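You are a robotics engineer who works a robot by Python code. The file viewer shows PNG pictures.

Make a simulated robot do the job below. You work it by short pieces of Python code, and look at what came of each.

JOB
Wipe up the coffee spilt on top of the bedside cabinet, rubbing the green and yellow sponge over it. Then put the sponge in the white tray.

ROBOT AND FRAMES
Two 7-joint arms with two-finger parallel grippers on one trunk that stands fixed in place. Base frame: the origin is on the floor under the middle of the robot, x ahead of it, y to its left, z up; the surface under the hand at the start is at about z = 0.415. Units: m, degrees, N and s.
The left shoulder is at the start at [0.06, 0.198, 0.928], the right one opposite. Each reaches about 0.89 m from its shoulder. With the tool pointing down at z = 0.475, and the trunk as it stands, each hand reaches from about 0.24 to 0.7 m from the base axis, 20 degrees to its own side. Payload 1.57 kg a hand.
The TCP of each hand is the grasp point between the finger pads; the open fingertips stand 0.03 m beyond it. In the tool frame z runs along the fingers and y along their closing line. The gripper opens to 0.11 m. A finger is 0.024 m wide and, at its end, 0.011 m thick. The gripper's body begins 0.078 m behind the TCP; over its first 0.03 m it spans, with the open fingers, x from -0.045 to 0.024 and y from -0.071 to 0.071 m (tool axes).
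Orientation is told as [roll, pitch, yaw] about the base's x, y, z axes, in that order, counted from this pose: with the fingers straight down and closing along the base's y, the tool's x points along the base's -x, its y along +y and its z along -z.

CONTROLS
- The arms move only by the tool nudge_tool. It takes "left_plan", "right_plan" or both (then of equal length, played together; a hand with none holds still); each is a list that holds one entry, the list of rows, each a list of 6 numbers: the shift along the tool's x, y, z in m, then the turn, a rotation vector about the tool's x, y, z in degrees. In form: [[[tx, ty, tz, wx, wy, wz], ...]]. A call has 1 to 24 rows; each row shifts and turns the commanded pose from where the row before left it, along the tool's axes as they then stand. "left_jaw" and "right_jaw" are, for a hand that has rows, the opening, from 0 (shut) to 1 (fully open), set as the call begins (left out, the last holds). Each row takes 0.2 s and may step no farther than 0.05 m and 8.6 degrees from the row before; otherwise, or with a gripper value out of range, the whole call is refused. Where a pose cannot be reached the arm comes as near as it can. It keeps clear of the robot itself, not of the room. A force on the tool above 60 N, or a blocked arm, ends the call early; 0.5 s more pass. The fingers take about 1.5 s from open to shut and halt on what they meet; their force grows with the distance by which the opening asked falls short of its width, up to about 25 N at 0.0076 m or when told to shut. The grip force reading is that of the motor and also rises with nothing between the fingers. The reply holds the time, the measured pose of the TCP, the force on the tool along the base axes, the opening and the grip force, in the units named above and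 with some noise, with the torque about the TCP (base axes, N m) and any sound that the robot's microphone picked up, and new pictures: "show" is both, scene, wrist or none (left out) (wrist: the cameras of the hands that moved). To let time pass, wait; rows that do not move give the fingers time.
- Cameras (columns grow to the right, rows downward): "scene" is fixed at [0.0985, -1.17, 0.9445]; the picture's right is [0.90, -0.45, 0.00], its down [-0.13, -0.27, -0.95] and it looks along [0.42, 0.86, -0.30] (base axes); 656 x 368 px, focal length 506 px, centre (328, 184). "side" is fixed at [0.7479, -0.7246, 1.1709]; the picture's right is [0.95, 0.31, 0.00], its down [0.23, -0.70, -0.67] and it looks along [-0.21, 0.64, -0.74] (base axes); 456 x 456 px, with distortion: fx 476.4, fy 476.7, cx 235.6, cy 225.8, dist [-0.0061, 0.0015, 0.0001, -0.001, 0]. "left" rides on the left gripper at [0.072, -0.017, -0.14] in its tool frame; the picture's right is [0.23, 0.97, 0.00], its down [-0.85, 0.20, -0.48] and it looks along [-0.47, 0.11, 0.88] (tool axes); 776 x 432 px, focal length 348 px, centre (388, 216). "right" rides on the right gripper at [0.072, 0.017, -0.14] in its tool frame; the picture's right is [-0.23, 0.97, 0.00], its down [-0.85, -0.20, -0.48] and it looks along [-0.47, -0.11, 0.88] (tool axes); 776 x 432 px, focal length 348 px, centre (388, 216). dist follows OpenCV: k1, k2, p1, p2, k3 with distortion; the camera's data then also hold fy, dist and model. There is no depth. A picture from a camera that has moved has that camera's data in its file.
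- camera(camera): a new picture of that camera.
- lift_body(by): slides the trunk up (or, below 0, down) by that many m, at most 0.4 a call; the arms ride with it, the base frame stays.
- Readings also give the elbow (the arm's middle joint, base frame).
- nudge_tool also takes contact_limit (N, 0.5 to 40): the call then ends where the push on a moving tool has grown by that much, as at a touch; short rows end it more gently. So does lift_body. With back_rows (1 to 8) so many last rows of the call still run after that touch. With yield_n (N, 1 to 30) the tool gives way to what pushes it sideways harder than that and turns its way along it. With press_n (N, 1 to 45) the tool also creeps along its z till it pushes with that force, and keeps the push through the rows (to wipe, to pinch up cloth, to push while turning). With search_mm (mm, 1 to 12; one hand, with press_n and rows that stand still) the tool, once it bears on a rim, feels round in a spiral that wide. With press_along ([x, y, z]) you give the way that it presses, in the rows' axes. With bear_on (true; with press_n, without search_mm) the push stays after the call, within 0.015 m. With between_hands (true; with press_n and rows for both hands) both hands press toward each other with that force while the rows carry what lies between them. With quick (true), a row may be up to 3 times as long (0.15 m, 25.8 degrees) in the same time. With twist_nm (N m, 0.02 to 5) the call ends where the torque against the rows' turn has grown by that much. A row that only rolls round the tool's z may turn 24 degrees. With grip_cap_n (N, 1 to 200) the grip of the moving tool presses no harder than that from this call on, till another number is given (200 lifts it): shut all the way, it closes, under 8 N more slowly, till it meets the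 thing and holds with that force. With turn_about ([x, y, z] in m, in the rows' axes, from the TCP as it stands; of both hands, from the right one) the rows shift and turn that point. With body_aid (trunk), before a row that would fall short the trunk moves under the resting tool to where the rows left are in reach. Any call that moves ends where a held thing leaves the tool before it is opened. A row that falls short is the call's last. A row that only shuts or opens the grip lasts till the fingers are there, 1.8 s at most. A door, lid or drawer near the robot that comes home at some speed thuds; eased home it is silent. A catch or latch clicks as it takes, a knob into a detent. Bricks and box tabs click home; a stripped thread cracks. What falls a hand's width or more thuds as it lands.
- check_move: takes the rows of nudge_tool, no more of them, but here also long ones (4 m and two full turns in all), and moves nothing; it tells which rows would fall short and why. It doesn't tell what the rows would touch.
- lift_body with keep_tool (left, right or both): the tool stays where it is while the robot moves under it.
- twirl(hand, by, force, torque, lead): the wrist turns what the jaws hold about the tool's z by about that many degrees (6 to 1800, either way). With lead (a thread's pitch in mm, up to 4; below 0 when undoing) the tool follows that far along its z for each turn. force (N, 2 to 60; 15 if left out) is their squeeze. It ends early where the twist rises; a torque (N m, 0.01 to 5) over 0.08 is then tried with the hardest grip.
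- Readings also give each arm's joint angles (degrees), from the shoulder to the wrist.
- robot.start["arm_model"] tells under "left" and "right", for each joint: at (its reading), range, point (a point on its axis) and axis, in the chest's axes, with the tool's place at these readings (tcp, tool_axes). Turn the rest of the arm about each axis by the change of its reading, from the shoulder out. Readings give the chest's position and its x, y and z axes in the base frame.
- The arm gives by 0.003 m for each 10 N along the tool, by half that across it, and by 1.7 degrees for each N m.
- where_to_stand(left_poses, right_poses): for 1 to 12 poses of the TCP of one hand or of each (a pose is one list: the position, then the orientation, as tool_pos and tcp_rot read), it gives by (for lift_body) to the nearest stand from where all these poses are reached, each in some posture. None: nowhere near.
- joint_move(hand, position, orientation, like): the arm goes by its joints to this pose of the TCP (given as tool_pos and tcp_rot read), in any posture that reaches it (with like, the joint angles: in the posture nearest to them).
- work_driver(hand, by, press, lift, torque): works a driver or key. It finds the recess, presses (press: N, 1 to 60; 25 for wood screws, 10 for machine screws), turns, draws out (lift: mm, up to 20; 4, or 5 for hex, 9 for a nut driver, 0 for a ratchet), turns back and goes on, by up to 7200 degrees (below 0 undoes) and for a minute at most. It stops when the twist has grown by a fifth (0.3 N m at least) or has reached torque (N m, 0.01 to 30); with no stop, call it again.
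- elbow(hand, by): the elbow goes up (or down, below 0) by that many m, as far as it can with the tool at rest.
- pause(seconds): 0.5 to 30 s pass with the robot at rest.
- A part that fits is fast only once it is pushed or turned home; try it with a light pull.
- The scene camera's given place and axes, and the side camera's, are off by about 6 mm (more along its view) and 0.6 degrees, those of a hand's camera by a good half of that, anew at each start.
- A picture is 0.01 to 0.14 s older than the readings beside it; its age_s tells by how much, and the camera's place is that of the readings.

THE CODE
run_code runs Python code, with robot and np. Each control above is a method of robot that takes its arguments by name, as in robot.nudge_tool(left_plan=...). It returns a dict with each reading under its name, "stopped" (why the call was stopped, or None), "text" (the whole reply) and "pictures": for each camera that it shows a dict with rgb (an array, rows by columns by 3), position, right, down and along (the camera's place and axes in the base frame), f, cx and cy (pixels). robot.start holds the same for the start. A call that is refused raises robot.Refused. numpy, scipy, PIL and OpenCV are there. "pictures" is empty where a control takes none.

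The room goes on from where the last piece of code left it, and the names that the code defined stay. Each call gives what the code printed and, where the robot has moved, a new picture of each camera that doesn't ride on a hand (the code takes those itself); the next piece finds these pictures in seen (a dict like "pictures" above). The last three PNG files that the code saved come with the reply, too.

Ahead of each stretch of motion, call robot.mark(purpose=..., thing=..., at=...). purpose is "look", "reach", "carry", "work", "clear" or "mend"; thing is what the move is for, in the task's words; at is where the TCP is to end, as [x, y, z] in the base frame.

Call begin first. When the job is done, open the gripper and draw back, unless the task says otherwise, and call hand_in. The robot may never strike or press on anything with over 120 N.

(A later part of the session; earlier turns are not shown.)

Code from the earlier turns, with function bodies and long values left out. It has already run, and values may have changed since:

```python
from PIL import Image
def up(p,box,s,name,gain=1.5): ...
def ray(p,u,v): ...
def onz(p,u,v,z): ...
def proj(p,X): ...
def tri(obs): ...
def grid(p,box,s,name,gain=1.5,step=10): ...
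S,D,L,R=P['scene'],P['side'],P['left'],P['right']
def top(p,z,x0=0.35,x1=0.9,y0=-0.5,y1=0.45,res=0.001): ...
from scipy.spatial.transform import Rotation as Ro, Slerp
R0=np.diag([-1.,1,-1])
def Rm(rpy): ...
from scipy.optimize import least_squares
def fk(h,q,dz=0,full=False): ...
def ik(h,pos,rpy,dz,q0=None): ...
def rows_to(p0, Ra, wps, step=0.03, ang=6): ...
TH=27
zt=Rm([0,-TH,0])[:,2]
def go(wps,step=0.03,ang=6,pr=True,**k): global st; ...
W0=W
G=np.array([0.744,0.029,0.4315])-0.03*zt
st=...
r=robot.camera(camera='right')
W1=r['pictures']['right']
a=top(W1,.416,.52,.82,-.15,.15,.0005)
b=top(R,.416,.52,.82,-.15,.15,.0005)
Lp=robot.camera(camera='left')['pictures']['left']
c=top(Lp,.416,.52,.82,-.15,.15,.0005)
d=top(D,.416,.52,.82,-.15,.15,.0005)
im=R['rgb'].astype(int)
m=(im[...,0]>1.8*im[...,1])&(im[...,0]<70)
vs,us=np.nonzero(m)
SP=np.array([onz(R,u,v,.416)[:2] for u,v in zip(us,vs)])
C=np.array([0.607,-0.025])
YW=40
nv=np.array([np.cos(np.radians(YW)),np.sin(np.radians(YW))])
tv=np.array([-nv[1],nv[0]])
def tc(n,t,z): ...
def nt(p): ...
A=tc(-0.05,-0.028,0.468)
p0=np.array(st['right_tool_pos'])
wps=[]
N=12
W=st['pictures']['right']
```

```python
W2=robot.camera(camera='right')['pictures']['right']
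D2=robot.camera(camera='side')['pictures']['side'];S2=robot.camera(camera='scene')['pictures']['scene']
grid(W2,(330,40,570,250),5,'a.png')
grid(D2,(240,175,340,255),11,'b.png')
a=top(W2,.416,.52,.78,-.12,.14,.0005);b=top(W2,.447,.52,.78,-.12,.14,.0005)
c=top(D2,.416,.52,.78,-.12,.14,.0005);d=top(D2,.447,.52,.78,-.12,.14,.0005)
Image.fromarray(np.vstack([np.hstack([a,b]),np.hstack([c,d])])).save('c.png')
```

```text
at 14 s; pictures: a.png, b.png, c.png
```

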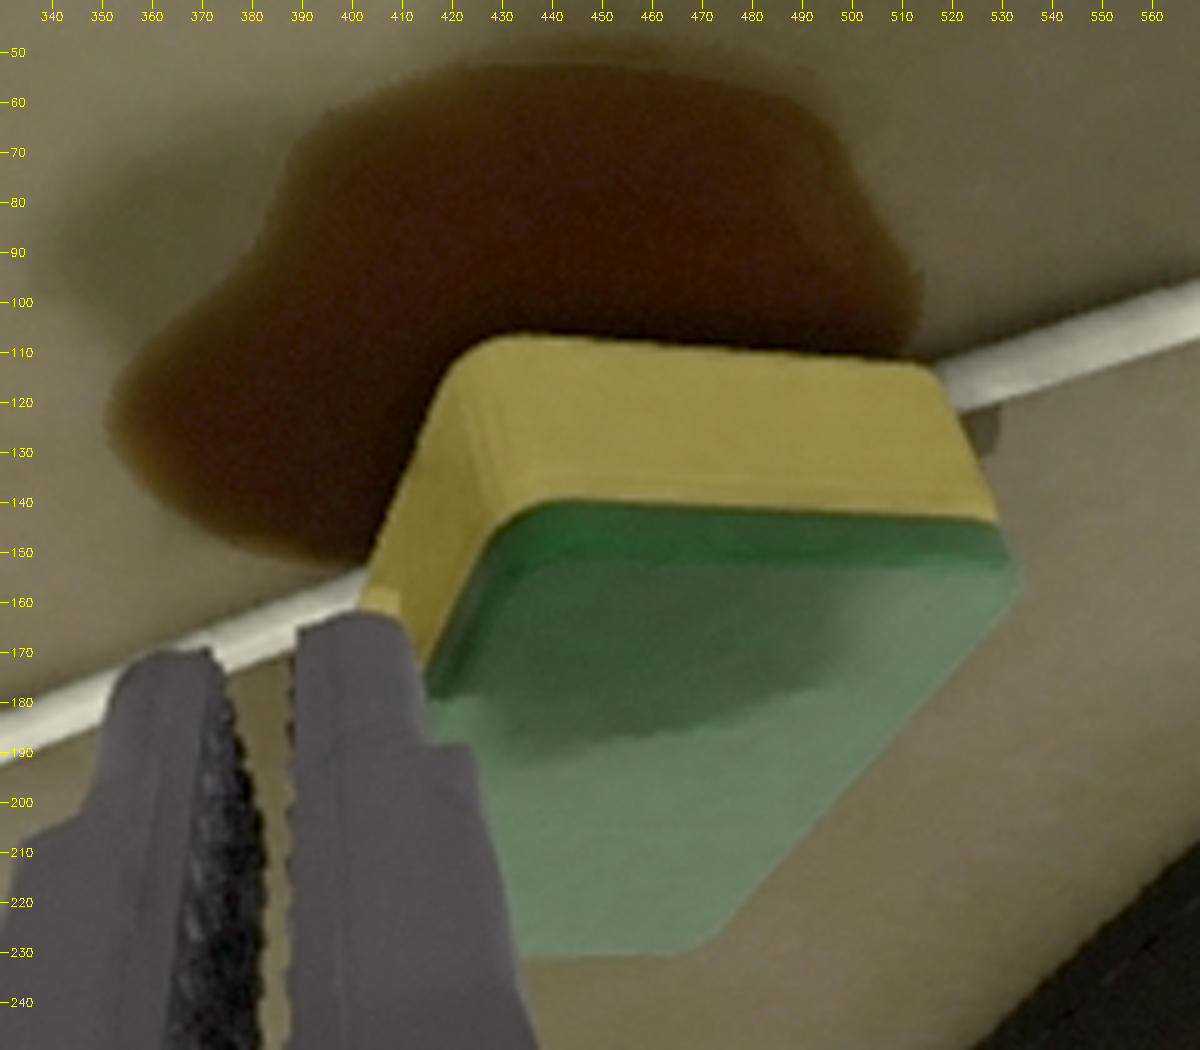

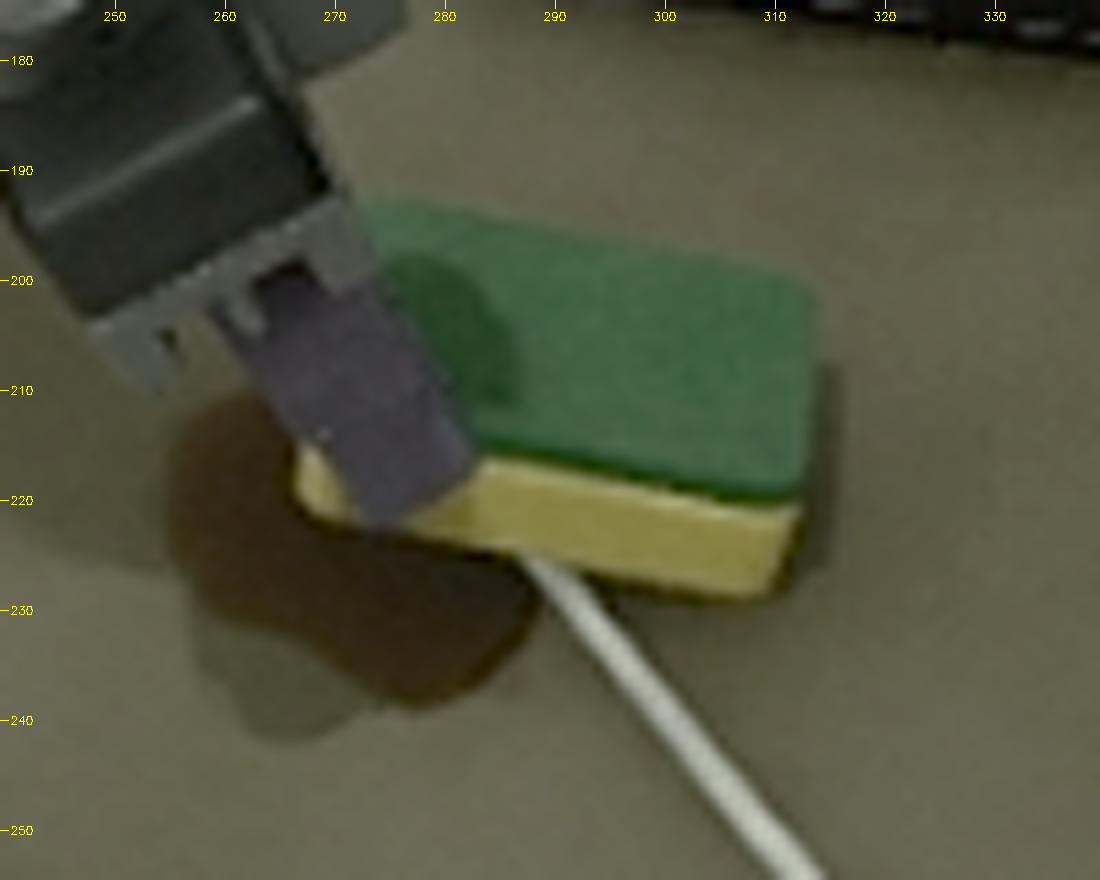

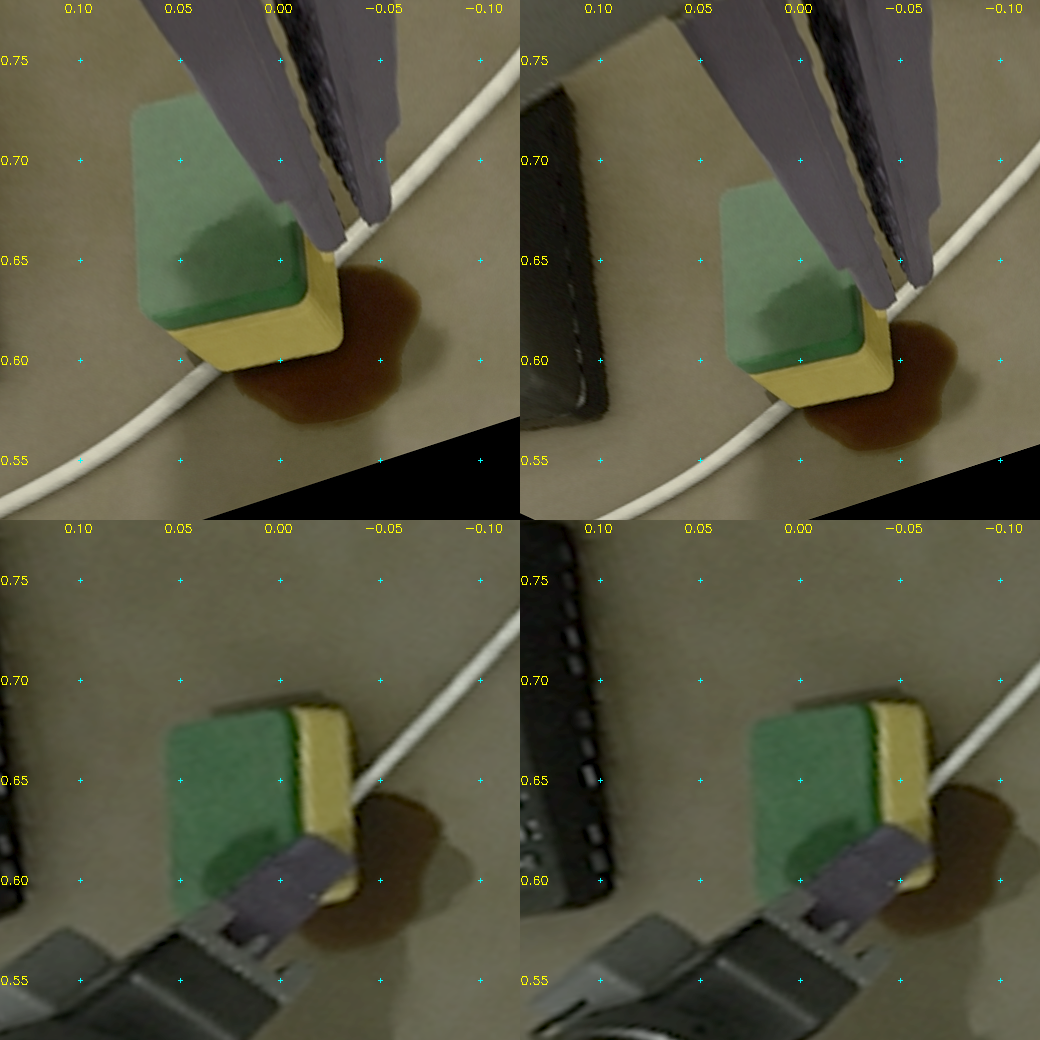

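```python
E={'bn':((-1,0,-1),1),'tn':((-1,0,1),1),'tf':((1,0,1),1),'tl':((0,1,1),0),'tr':((0,-1,1),0),'br':((0,-1,-1),0),'bl':((0,1,-1),0)}
def res_box(c,rv,h,obs,off):
    Rb=Ro.from_rotvec(rv).as_matrix();out=[]
    for nm,p,e,pts in obs:
        s,ax=E[e];m=np.array(s)*h;d=np.eye(3)[ax]*0.02
        a,b=proj(p,np.array([c+Rb@(m-d),c+Rb@(m+d)]))+off.get(nm,0)
        t=(b-a)/np.linalg.norm(b-a)
        for q in pts: out.append(t[0]*(q[1]-a[1])-t[1]*(q[0]-a[0]))
    return out
obs0=[('W',W0,'bn',[(325,106),(430,78.5)]),('W',W0,'tf',[(352,203),(455,181.5)]),('W',W0,'tl',[(465.3,125),(466.5,168)]),('W',W0,'tr',[(311,157),(333,196)]),('W',W0,'tn',[(380,123.5),(445,109)]),
('D',D,'tl',[(333,191.3),(353,195.7)]),('D',D,'tn',[(327,196),(321.5,216)]),('D',D,'tf',[(356.3,203),(352,222)]),('D',D,'tr',[(325,221),(346,226)]),('D',D,'br',[(324,231),(344,235.7)]),
('S',S,'tn',[(325,208.5),(335,216)]),('S',S,'tr',[(340,217),(355,214)]),('S',S,'br',[(340,226.7),(354,223.7)]),('S',S,'bn',[(325,218),(335,225.3)]),('S',S,'tf',[(344,204),(355,212)])]
obs1=[('W',W2,'bn',[(440,106.5),(505,111.5)]),('W',W2,'tn',[(450,152),(520,152.5)]),('W',W2,'tl',[(525,168),(478,222)]),('W',W2,'tf',[(437,230.5),(460,230.5)]),('W',W2,'br',[(416,120),(403.5,150)]),
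('D',D2,'tl',[(280,193),(308,198.5)]),('D',D2,'tf',[(313.5,204),(312.5,215)]),('D',D2,'tr',[(285,213.5),(308,218.5)]),('D',D2,'br',[(280,224),(305,228.7)]),
('S',S2,'tn',[(295,218.5),(302,221.5)]),('S',S2,'tr',[(323,219.7),(331,218.3)]),('S',S2,'br',[(306,233.5),(330,229.7)]),('S',S2,'bn',[(294,228.5),(301,232.5)])]
def f(x):
    l,w,h=x[:3];off={'D':x[3:5],'S':x[5:7]}
    return np.r_[res_box(x[7:10],[0,0,x[10]],np.array([w,l,h])/2,obs0,off),res_box(x[11:14],x[14:17],np.array([l,w,h])/2,obs1,off)]
s=least_squares(f,[.095,.063,.031,0,0,0,0,.74,.028,.431,0,.64,0,.435,0,0,.05],x_scale='jac')
x=s.x;print(x[:3].round(4),x[3:7].round(1),x[7:10].round(4),np.degrees(x[10]).round(1),x[11:14].round(4),np.degrees(x[14:]).round(1),s.fun.std())
```

```text
[0.0929 0.0635 0.0304] [-1.1  4.6 -1.2  2.4] [0.7356 0.0289 0.4356] 0.3 [ 0.6372 -0.0015  0.4417] [-3.9  5.8  9.3] 0.5799522553481428
at 14 s; pictures: none, as the robot has not moved
```

```python
s=least_squares(lambda x:np.r_[f(x),(x[9]-.4315)*1e4],s.x,x_scale='jac')
x=s.x;print(x[:3].round(4),x[3:7].round(1),x[7:10].round(4),np.degrees(x[10]).round(1),x[11:14].round(4),np.degrees(x[14:]).round(1),s.fun.std())
TH=12
for pos,yw in [([.636,0,.461],8),([.64,0.02,.452],40),([.66,-0.04,.452],40),([.70,-.31,.46],0),([.69,-.31,.53],0)]:
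    print(ik('right',np.array(pos),[0,-TH,yw],-.1))
zt=Rm([0,-TH,8])[:,2]
G=np.array([x[11]+0.002,x[12],0.4315])-0.03*zt
robot.mark(purpose='mend',thing='green and yellow sponge',at=[float(a) for a in G])
go([(G-0.045*zt,[0,-TH,8],8)],right_jaw=0.85,show='wrist')
W=robot.camera(camera='right')['pictures']['right']
grid(W,(200,20,600,300),3,'a.png',step=20)
```

```text
[0.0948 0.0648 0.0312] [-2.8  3.2 -2.4  1.3] [0.7394 0.0287 0.4315] 0.3 [0.6407 0.0011 0.4379] [-3.3  5.9  9.4] 0.6764448473966304
(array([-22.,  74., -13.,  68., -15.,  33.,  22.]), 0.0)
(array([-14.,  77.,  -2.,  62., -20.,  37., -12.]), 0.0)
(array([ -8.,  75.,  -1.,  61., -20.,  38., -19.]), 0.0)
(array([ 10.,  72.,  -9.,  50., -12.,  42.,  -6.]), 0.0)
(array([  7.,  61., -10.,  60., -12.,  44.,  -5.]), 0.0)
t: 15.9
right_tool_pos: [0.6278, -0.0001, 0.5046]
right_tcp_rot: [-0.1, -11.8, 8.0]
right_ft_force: [-1.0, -0.2, 0.6]
right_moment: [-0.02, -0.01, 0.02]
right_opening: 0.0932
right_finger_force: 0.1
right_joint angles: [-23.6, 67.0, -11.3, 73.9, -18.8, 35.5, 24.5]
right_elbow: [0.3361, -0.1258, 0.9505]
right joints allow a turn about the tool's z of: [190.0, -220.0]
at 16 s; pictures: scene, side, a.png
```

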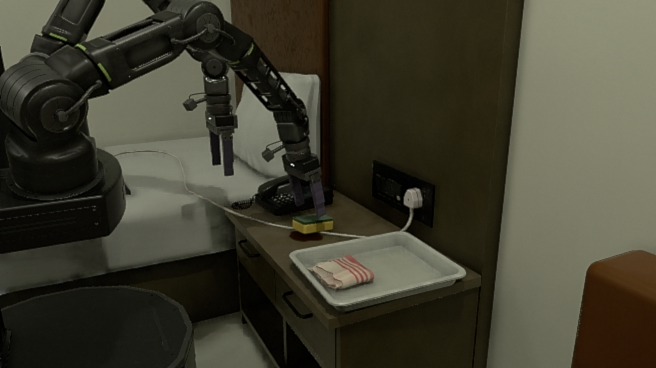

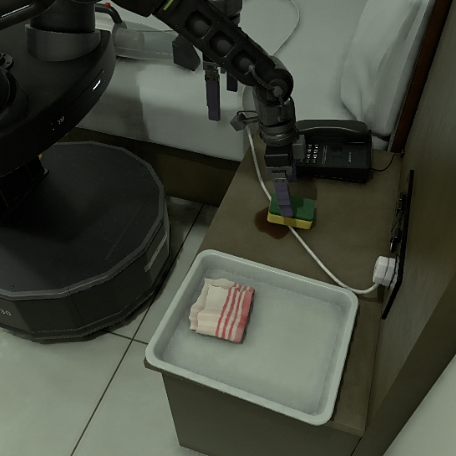

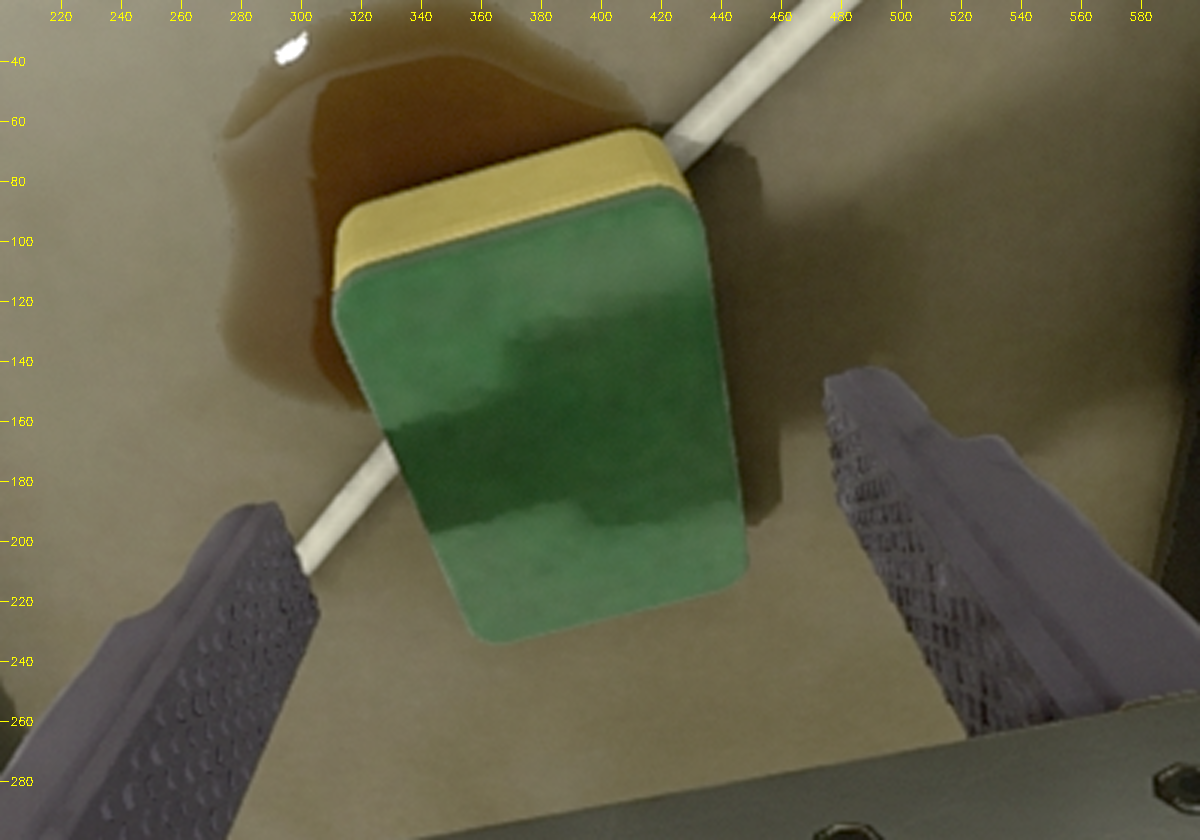

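```python
W3=W
obs1+= [('W',W3,'bn',[(322,86.5),(405,62.5)]),('W',W3,'tl',[(435.5,105),(448,200)]),('W',W3,'tf',[(372,233),(440,215.5)]),('W',W3,'tr',[(317,140),(353,224)])]
s=least_squares(lambda x:np.r_[f(x),(x[9]-.4315)*1e4],s.x,x_scale='jac')
x=s.x;print(x[:3].round(4),x[3:7].round(1),x[7:10].round(4),np.degrees(x[10]).round(1),x[11:14].round(4),np.degrees(x[14:]).round(1),s.fun.std())
Rb=Ro.from_rotvec(x[14:17]).as_matrix()
TH=14
Rg=Rb@Rm([0,-TH,0]); rpy=Ro.from_matrix(Rg@R0).as_euler('xyz',degrees=True)
G=x[11:14]+Rb@np.array([0.002,0,-x[2]/2+0.0095])-0.03*Rg[:,2]
print(G,rpy,ik('right',G,rpy,-.1))
assert abs(G[2]-.461)<.004 and abs(rpy[0])<6
robot.mark(purpose='mend',thing='green and yellow sponge',at=[float(a) for a in G])
go([(G,rpy)],step=0.012,contact_limit=4)
if not st['stopped']:
    st=robot.nudge_tool(right_plan=[[[0]*6]],right_jaw=0.39)
    print({k:v for k,v in st.items() if k.startswith('right') or k=='stopped'})
W=robot.camera(camera='right')['pictures']['right']
grid(W,(200,20,600,300),3,'a.png',step=20)
grid(robot.camera(camera='scene')['pictures']['scene'],(260,185,370,255),10,'b.png')
grid(robot.camera(camera='side')['pictures']['side'],(240,175,340,255),10,'c.png')
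```

```text
[0.0945 0.0647 0.0312] [-2.7  3.2 -2.3  1.4] [0.7394 0.0287 0.4315] 0.3 [6.403e-01 4.000e-04 4.385e-01] [-4.2  5.6  8.3] 0.6722151647275455
[0.63724663 0.00149848 0.46184335] [-3.8013507  -8.0760129   9.00758254] (array([-23.,  78., -13.,  60., -16.,  43.,  22.]), 0.0)
t: 18.7
right_tool_pos: [0.6376, 0.0022, 0.4617]
right_tcp_rot: [-3.6, -8.3, 8.8]
right_ft_force: [0.3, -0.2, 0.0]
right_moment: [-0.03, -0.02, 0.0]
right_opening: 0.0932
right_finger_force: 0.1
right_joint angles: [-22.4, 77.4, -11.6, 60.9, -18.8, 42.4, 23.7]
right_elbow: [0.344, -0.1064, 0.8935]
right joints allow a turn about the tool's z of: [180.0, -210.0]
{'stopped': None, 'right_tool_pos': [0.6375, 0.0013, 0.4624], 'right_tcp_rot': [-4.0, -8.1, 8.9], 'right_ft_force': [0.0, -1.0, 1.4], 'right_mean force': [0.22, -0.17, 0.57], 'right_moment': [0.02, 0.0, 0.01], 'right_opening': 0.0446, 'right_finger_force': 6.7, 'right_joint angles': [-22.6, 77.7, -11.8, 60.4, -18.8, 43.0, 23.8], 'right_elbow': [0.3471, -0.1024, 0.8981], "right joints allow a turn about the tool's z of": [180.0, -210.0]}
at 21 s; pictures: scene, side, a.png, b.png, c.png
```

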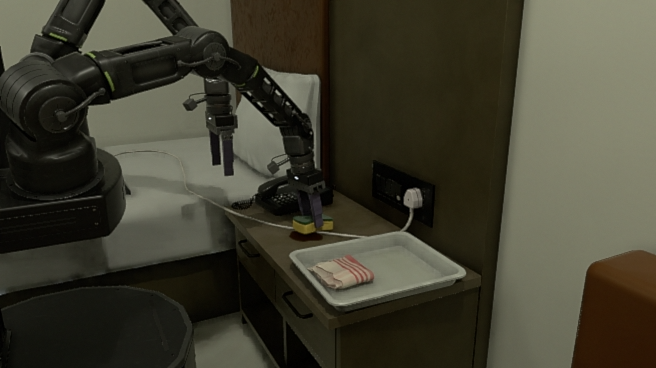

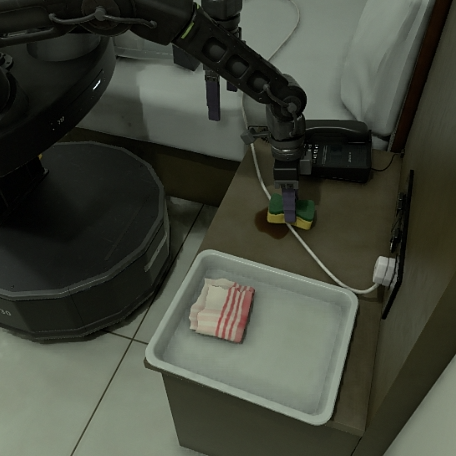

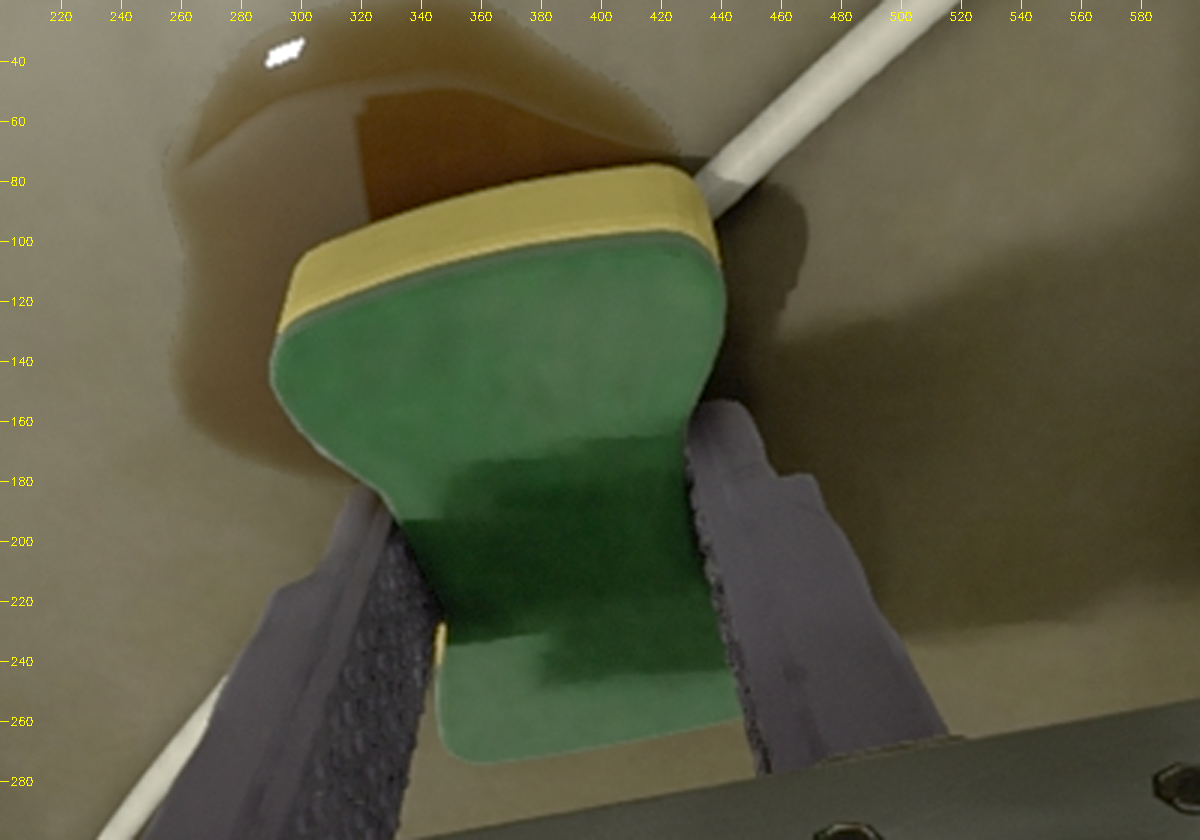

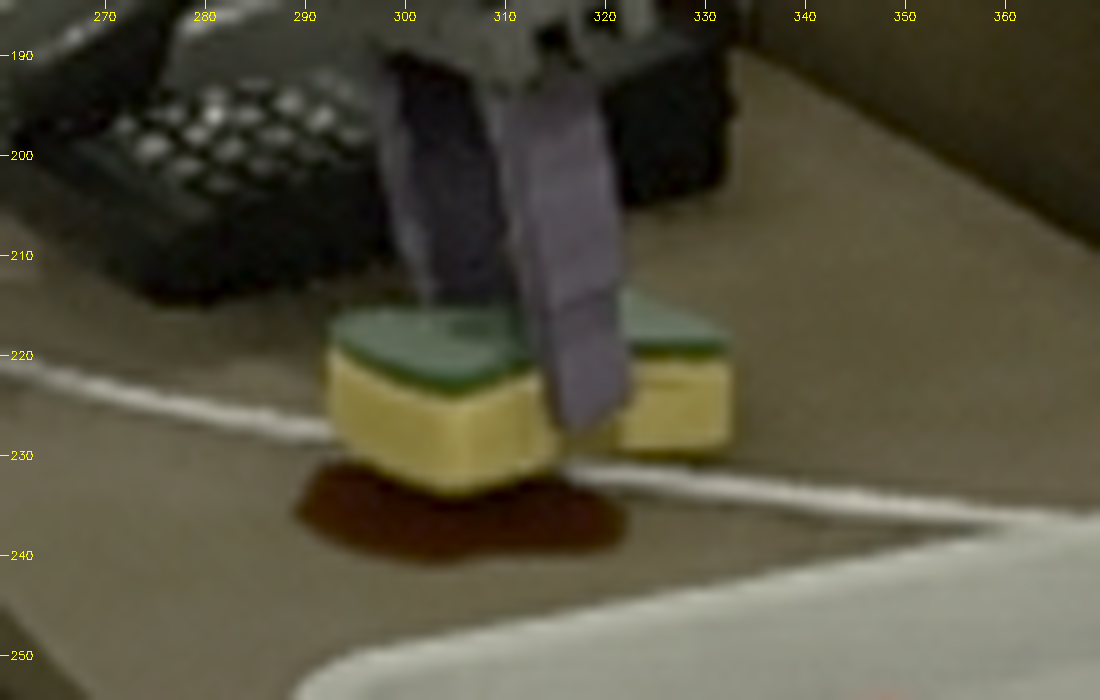

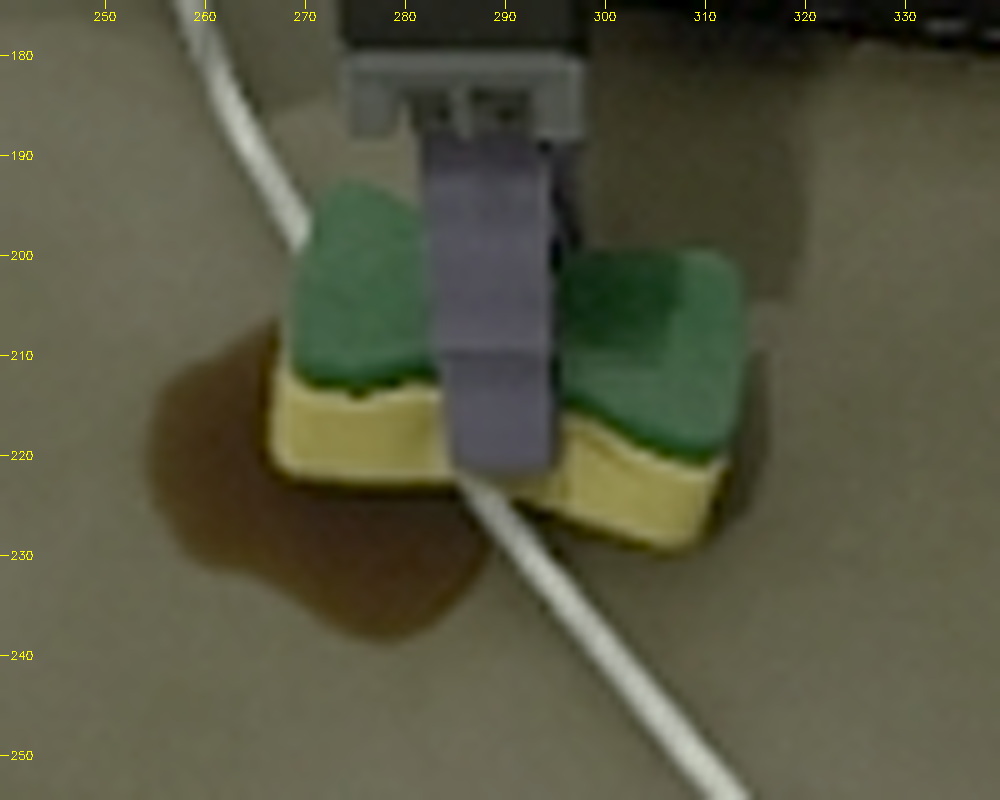

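```python
def tc(n,t,z): return np.r_[C+(n-0.005)*nv+t*tv,z]
def nt(p): 
    d=np.array(p[:2])-C; return round(float(d@nv+0.005),4),round(float(d@tv),4)
def look():
    global W,Dn,Sn,Ln
    W=robot.camera(camera='right')['pictures']['right'];Sn=robot.camera(camera='scene')['pictures']['scene'];Dn=robot.camera(camera='side')['pictures']['side'];Ln=robot.camera(camera='left')['pictures']['left']
    grid(W,(0,0,776,330),2,'a.png',step=50)
    grid(Sn,(240,185,380,260),9,'b.png')
    grid(Dn,(215,160,365,290),7,'c.png')
A=tc(-0.045,-0.025,0.459)
robot.mark(purpose='carry',thing='green and yellow sponge',at=[float(a) for a in A])
p0=np.array(st['right_tool_pos']);r0=np.array(st['right_tcp_rot']);r1=np.array([0,-TH,YW])
wps=[];N=10
for i in range(1,N+1):
    u=i/N; s_=3*u*u-2*u**3
    p=p0+(A-p0)*s_; p[2]+=0.02*np.sin(np.pi*u)
    wps.append((p,r0+(r1-r0)*s_,1))
go(wps)
look()
```

```text
t: 23.7
right_tool_pos: [0.5863, -0.0768, 0.4581]
right_tcp_rot: [0.4, -14.2, 40.3]
right_ft_force: [0.6, -0.1, 0.4]
right_moment: [-0.01, -0.01, 0.0]
right_opening: 0.0446
right_finger_force: 7.4
right_joint angles: [-4.4, 60.2, -0.7, 90.4, -28.9, 21.9, -12.0]
right_elbow: [0.3438, -0.22, 0.9479]
right joints allow a turn about the tool's z of: [250.0, -180.0]
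at 24 s; pictures: scene, side, a.png, b.png, c.png
```

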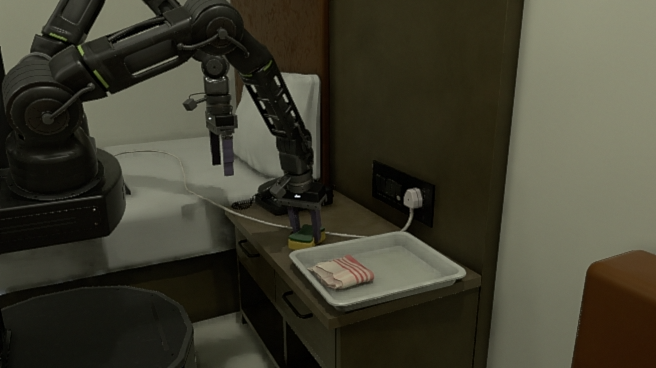

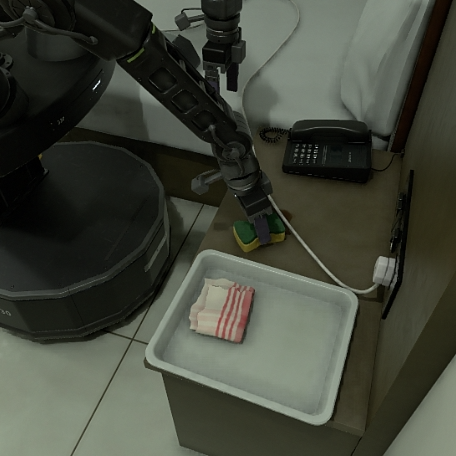

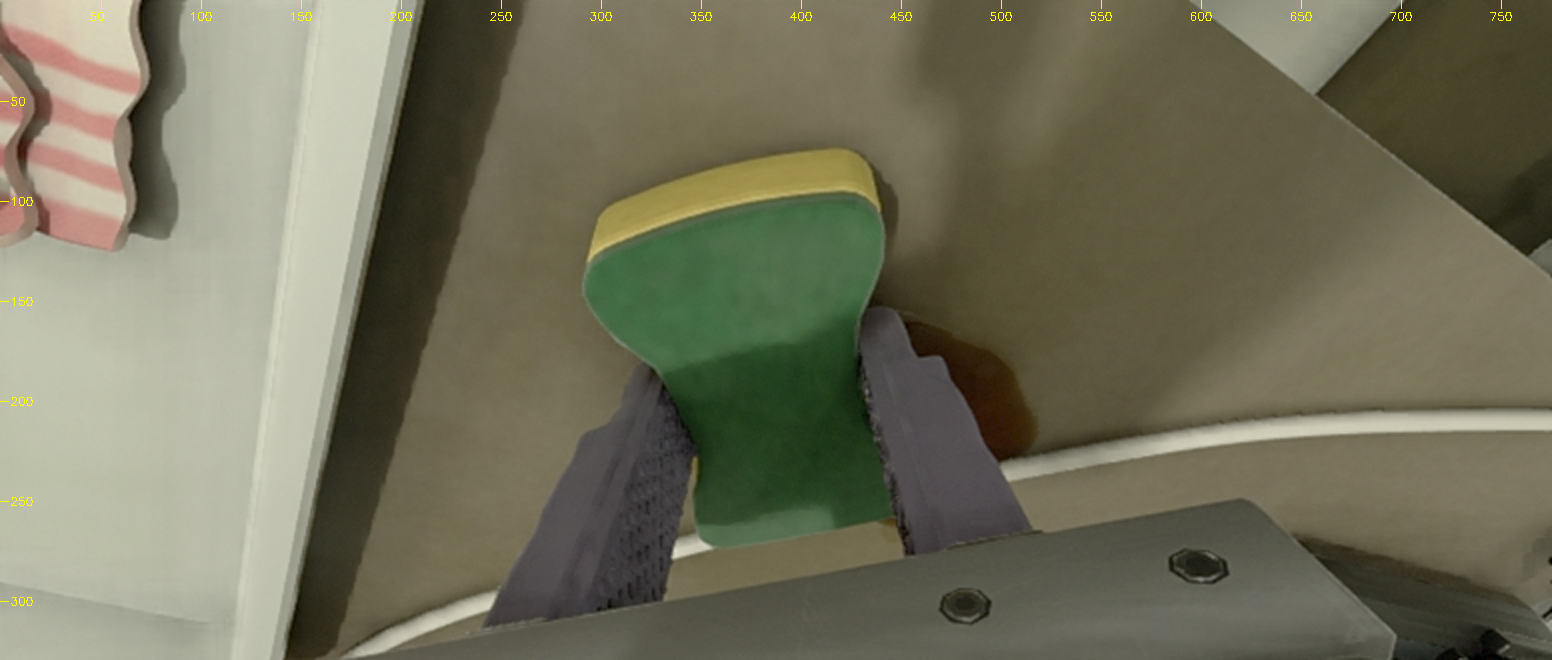

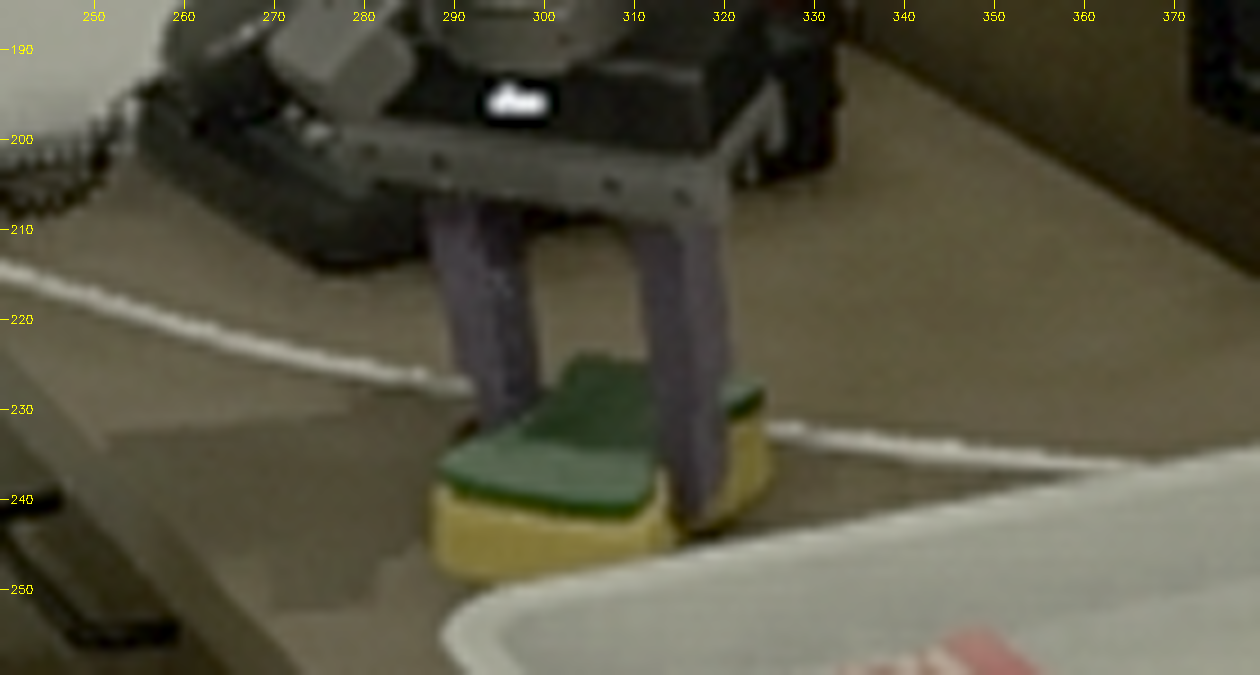

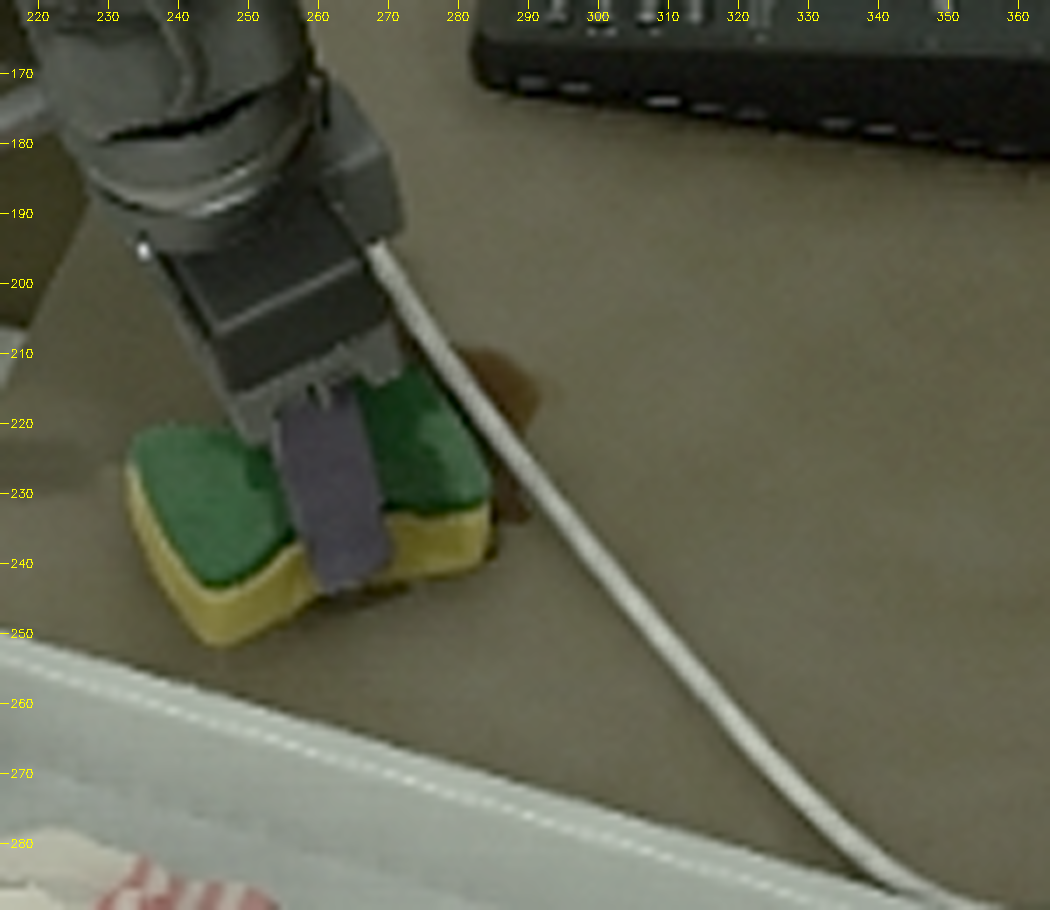

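```python
ORI=[0,-TH,YW]
def wipe(pts,press=3.5,pre=0):
    global st
    z=st['right_tool_pos'][2]
    rows=[[0.]*6]*pre+rows_to(st['right_tool_pos'],Rm(st['right_tcp_rot']),[(tc(n,t,z),ORI,k) for n,t,k in pts])
    robot.mark(purpose='work',thing='coffee spilt on the bedside cabinet',at=[float(a) for a in tc(pts[-1][0],pts[-1][1],0.452)])
    st=robot.nudge_tool(right_plan=[rows],press_n=press,press_along=[float(a) for a in Rm(ORI).T@np.array([0,0,-1.])])
    print('\n'.join(l for l in st['text'].split('\n') if not l.startswith(('left_','chest','trunk'))));print('n,t',nt(st['right_tool_pos']))
wipe([(-0.008,-0.025,6)],pre=3)
look()
```

```text
t: 26.0
right_tool_pos: [0.6119, -0.0534, 0.4571]
right_tcp_rot: [0.1, -14.0, 39.8]
right_ft_force: [-1.4, 0.1, 2.0]
right_moment: [-0.04, 0.02, 0.02]
right_opening: 0.0446
right_finger_force: 6.6
right_joint angles: [-6.3, 65.0, 0.0, 81.7, -27.8, 26.2, -11.1]
right_elbow: [0.3538, -0.2012, 0.9303]
right joints allow a turn about the tool's z of: [240.0, -180.0]
n,t (-0.0095, -0.0249)
at 26 s; pictures: scene, side, a.png, b.png, c.png
```

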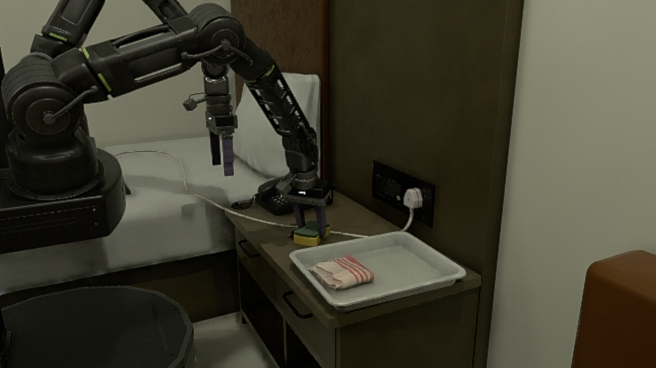

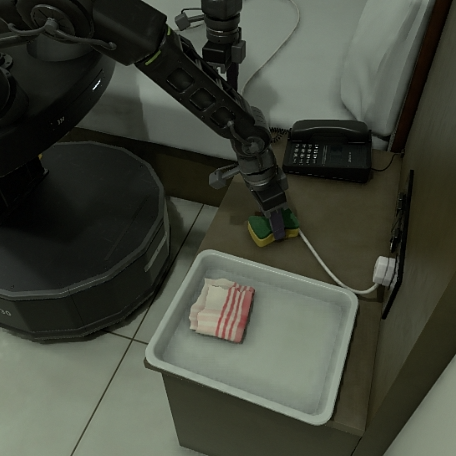

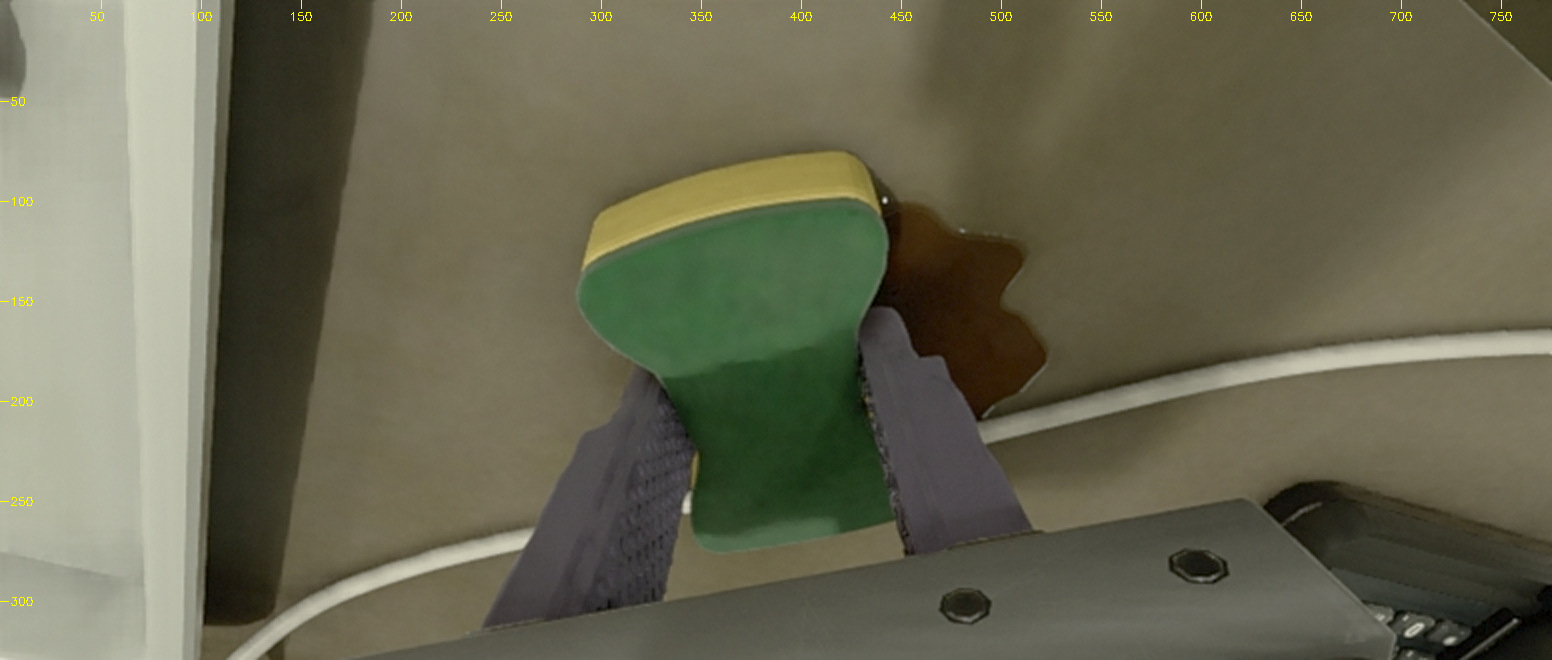

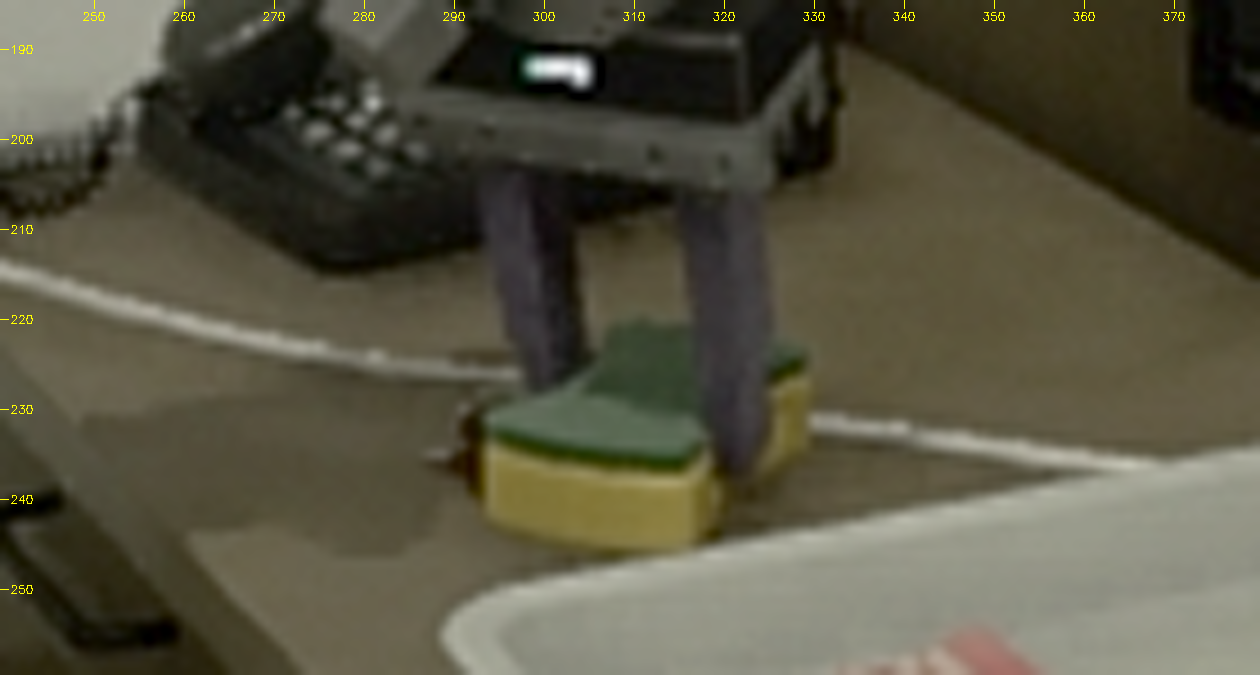

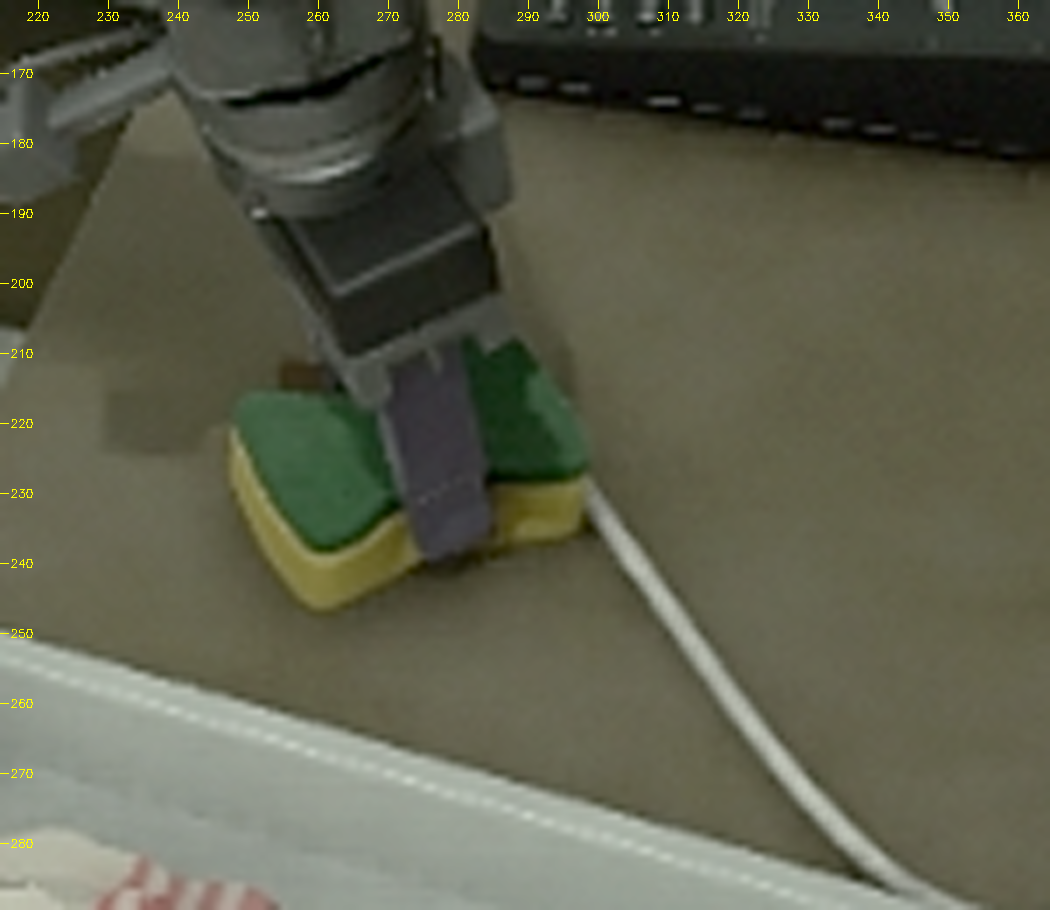

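```python
wipe([(0.012,-0.027,2),(-0.035,-0.012,4),(0.012,-0.002,4),(-0.035,0.018,4),(0.012,0.026,4),(-0.04,0.028,4)],press=4)
look()
```

```text
t: 30.8
right_tool_pos: [0.5554, -0.0298, 0.4552]
right_tcp_rot: [-0.3, -14.4, 39.9]
right_ft_force: [1.9, 1.6, 2.8]
right_moment: [0.04, -0.05, -0.01]
right_opening: 0.0446
right_finger_force: 7.3
right_joint angles: [-14.4, 60.8, -5.7, 95.6, -28.4, 16.7, -3.2]
right_elbow: [0.3374, -0.1756, 0.9582]
right joints allow a turn about the tool's z of: [250.0, -200.0]
n,t (-0.0376, 0.0295)
at 31 s; pictures: scene, side, a.png, b.png, c.png
```

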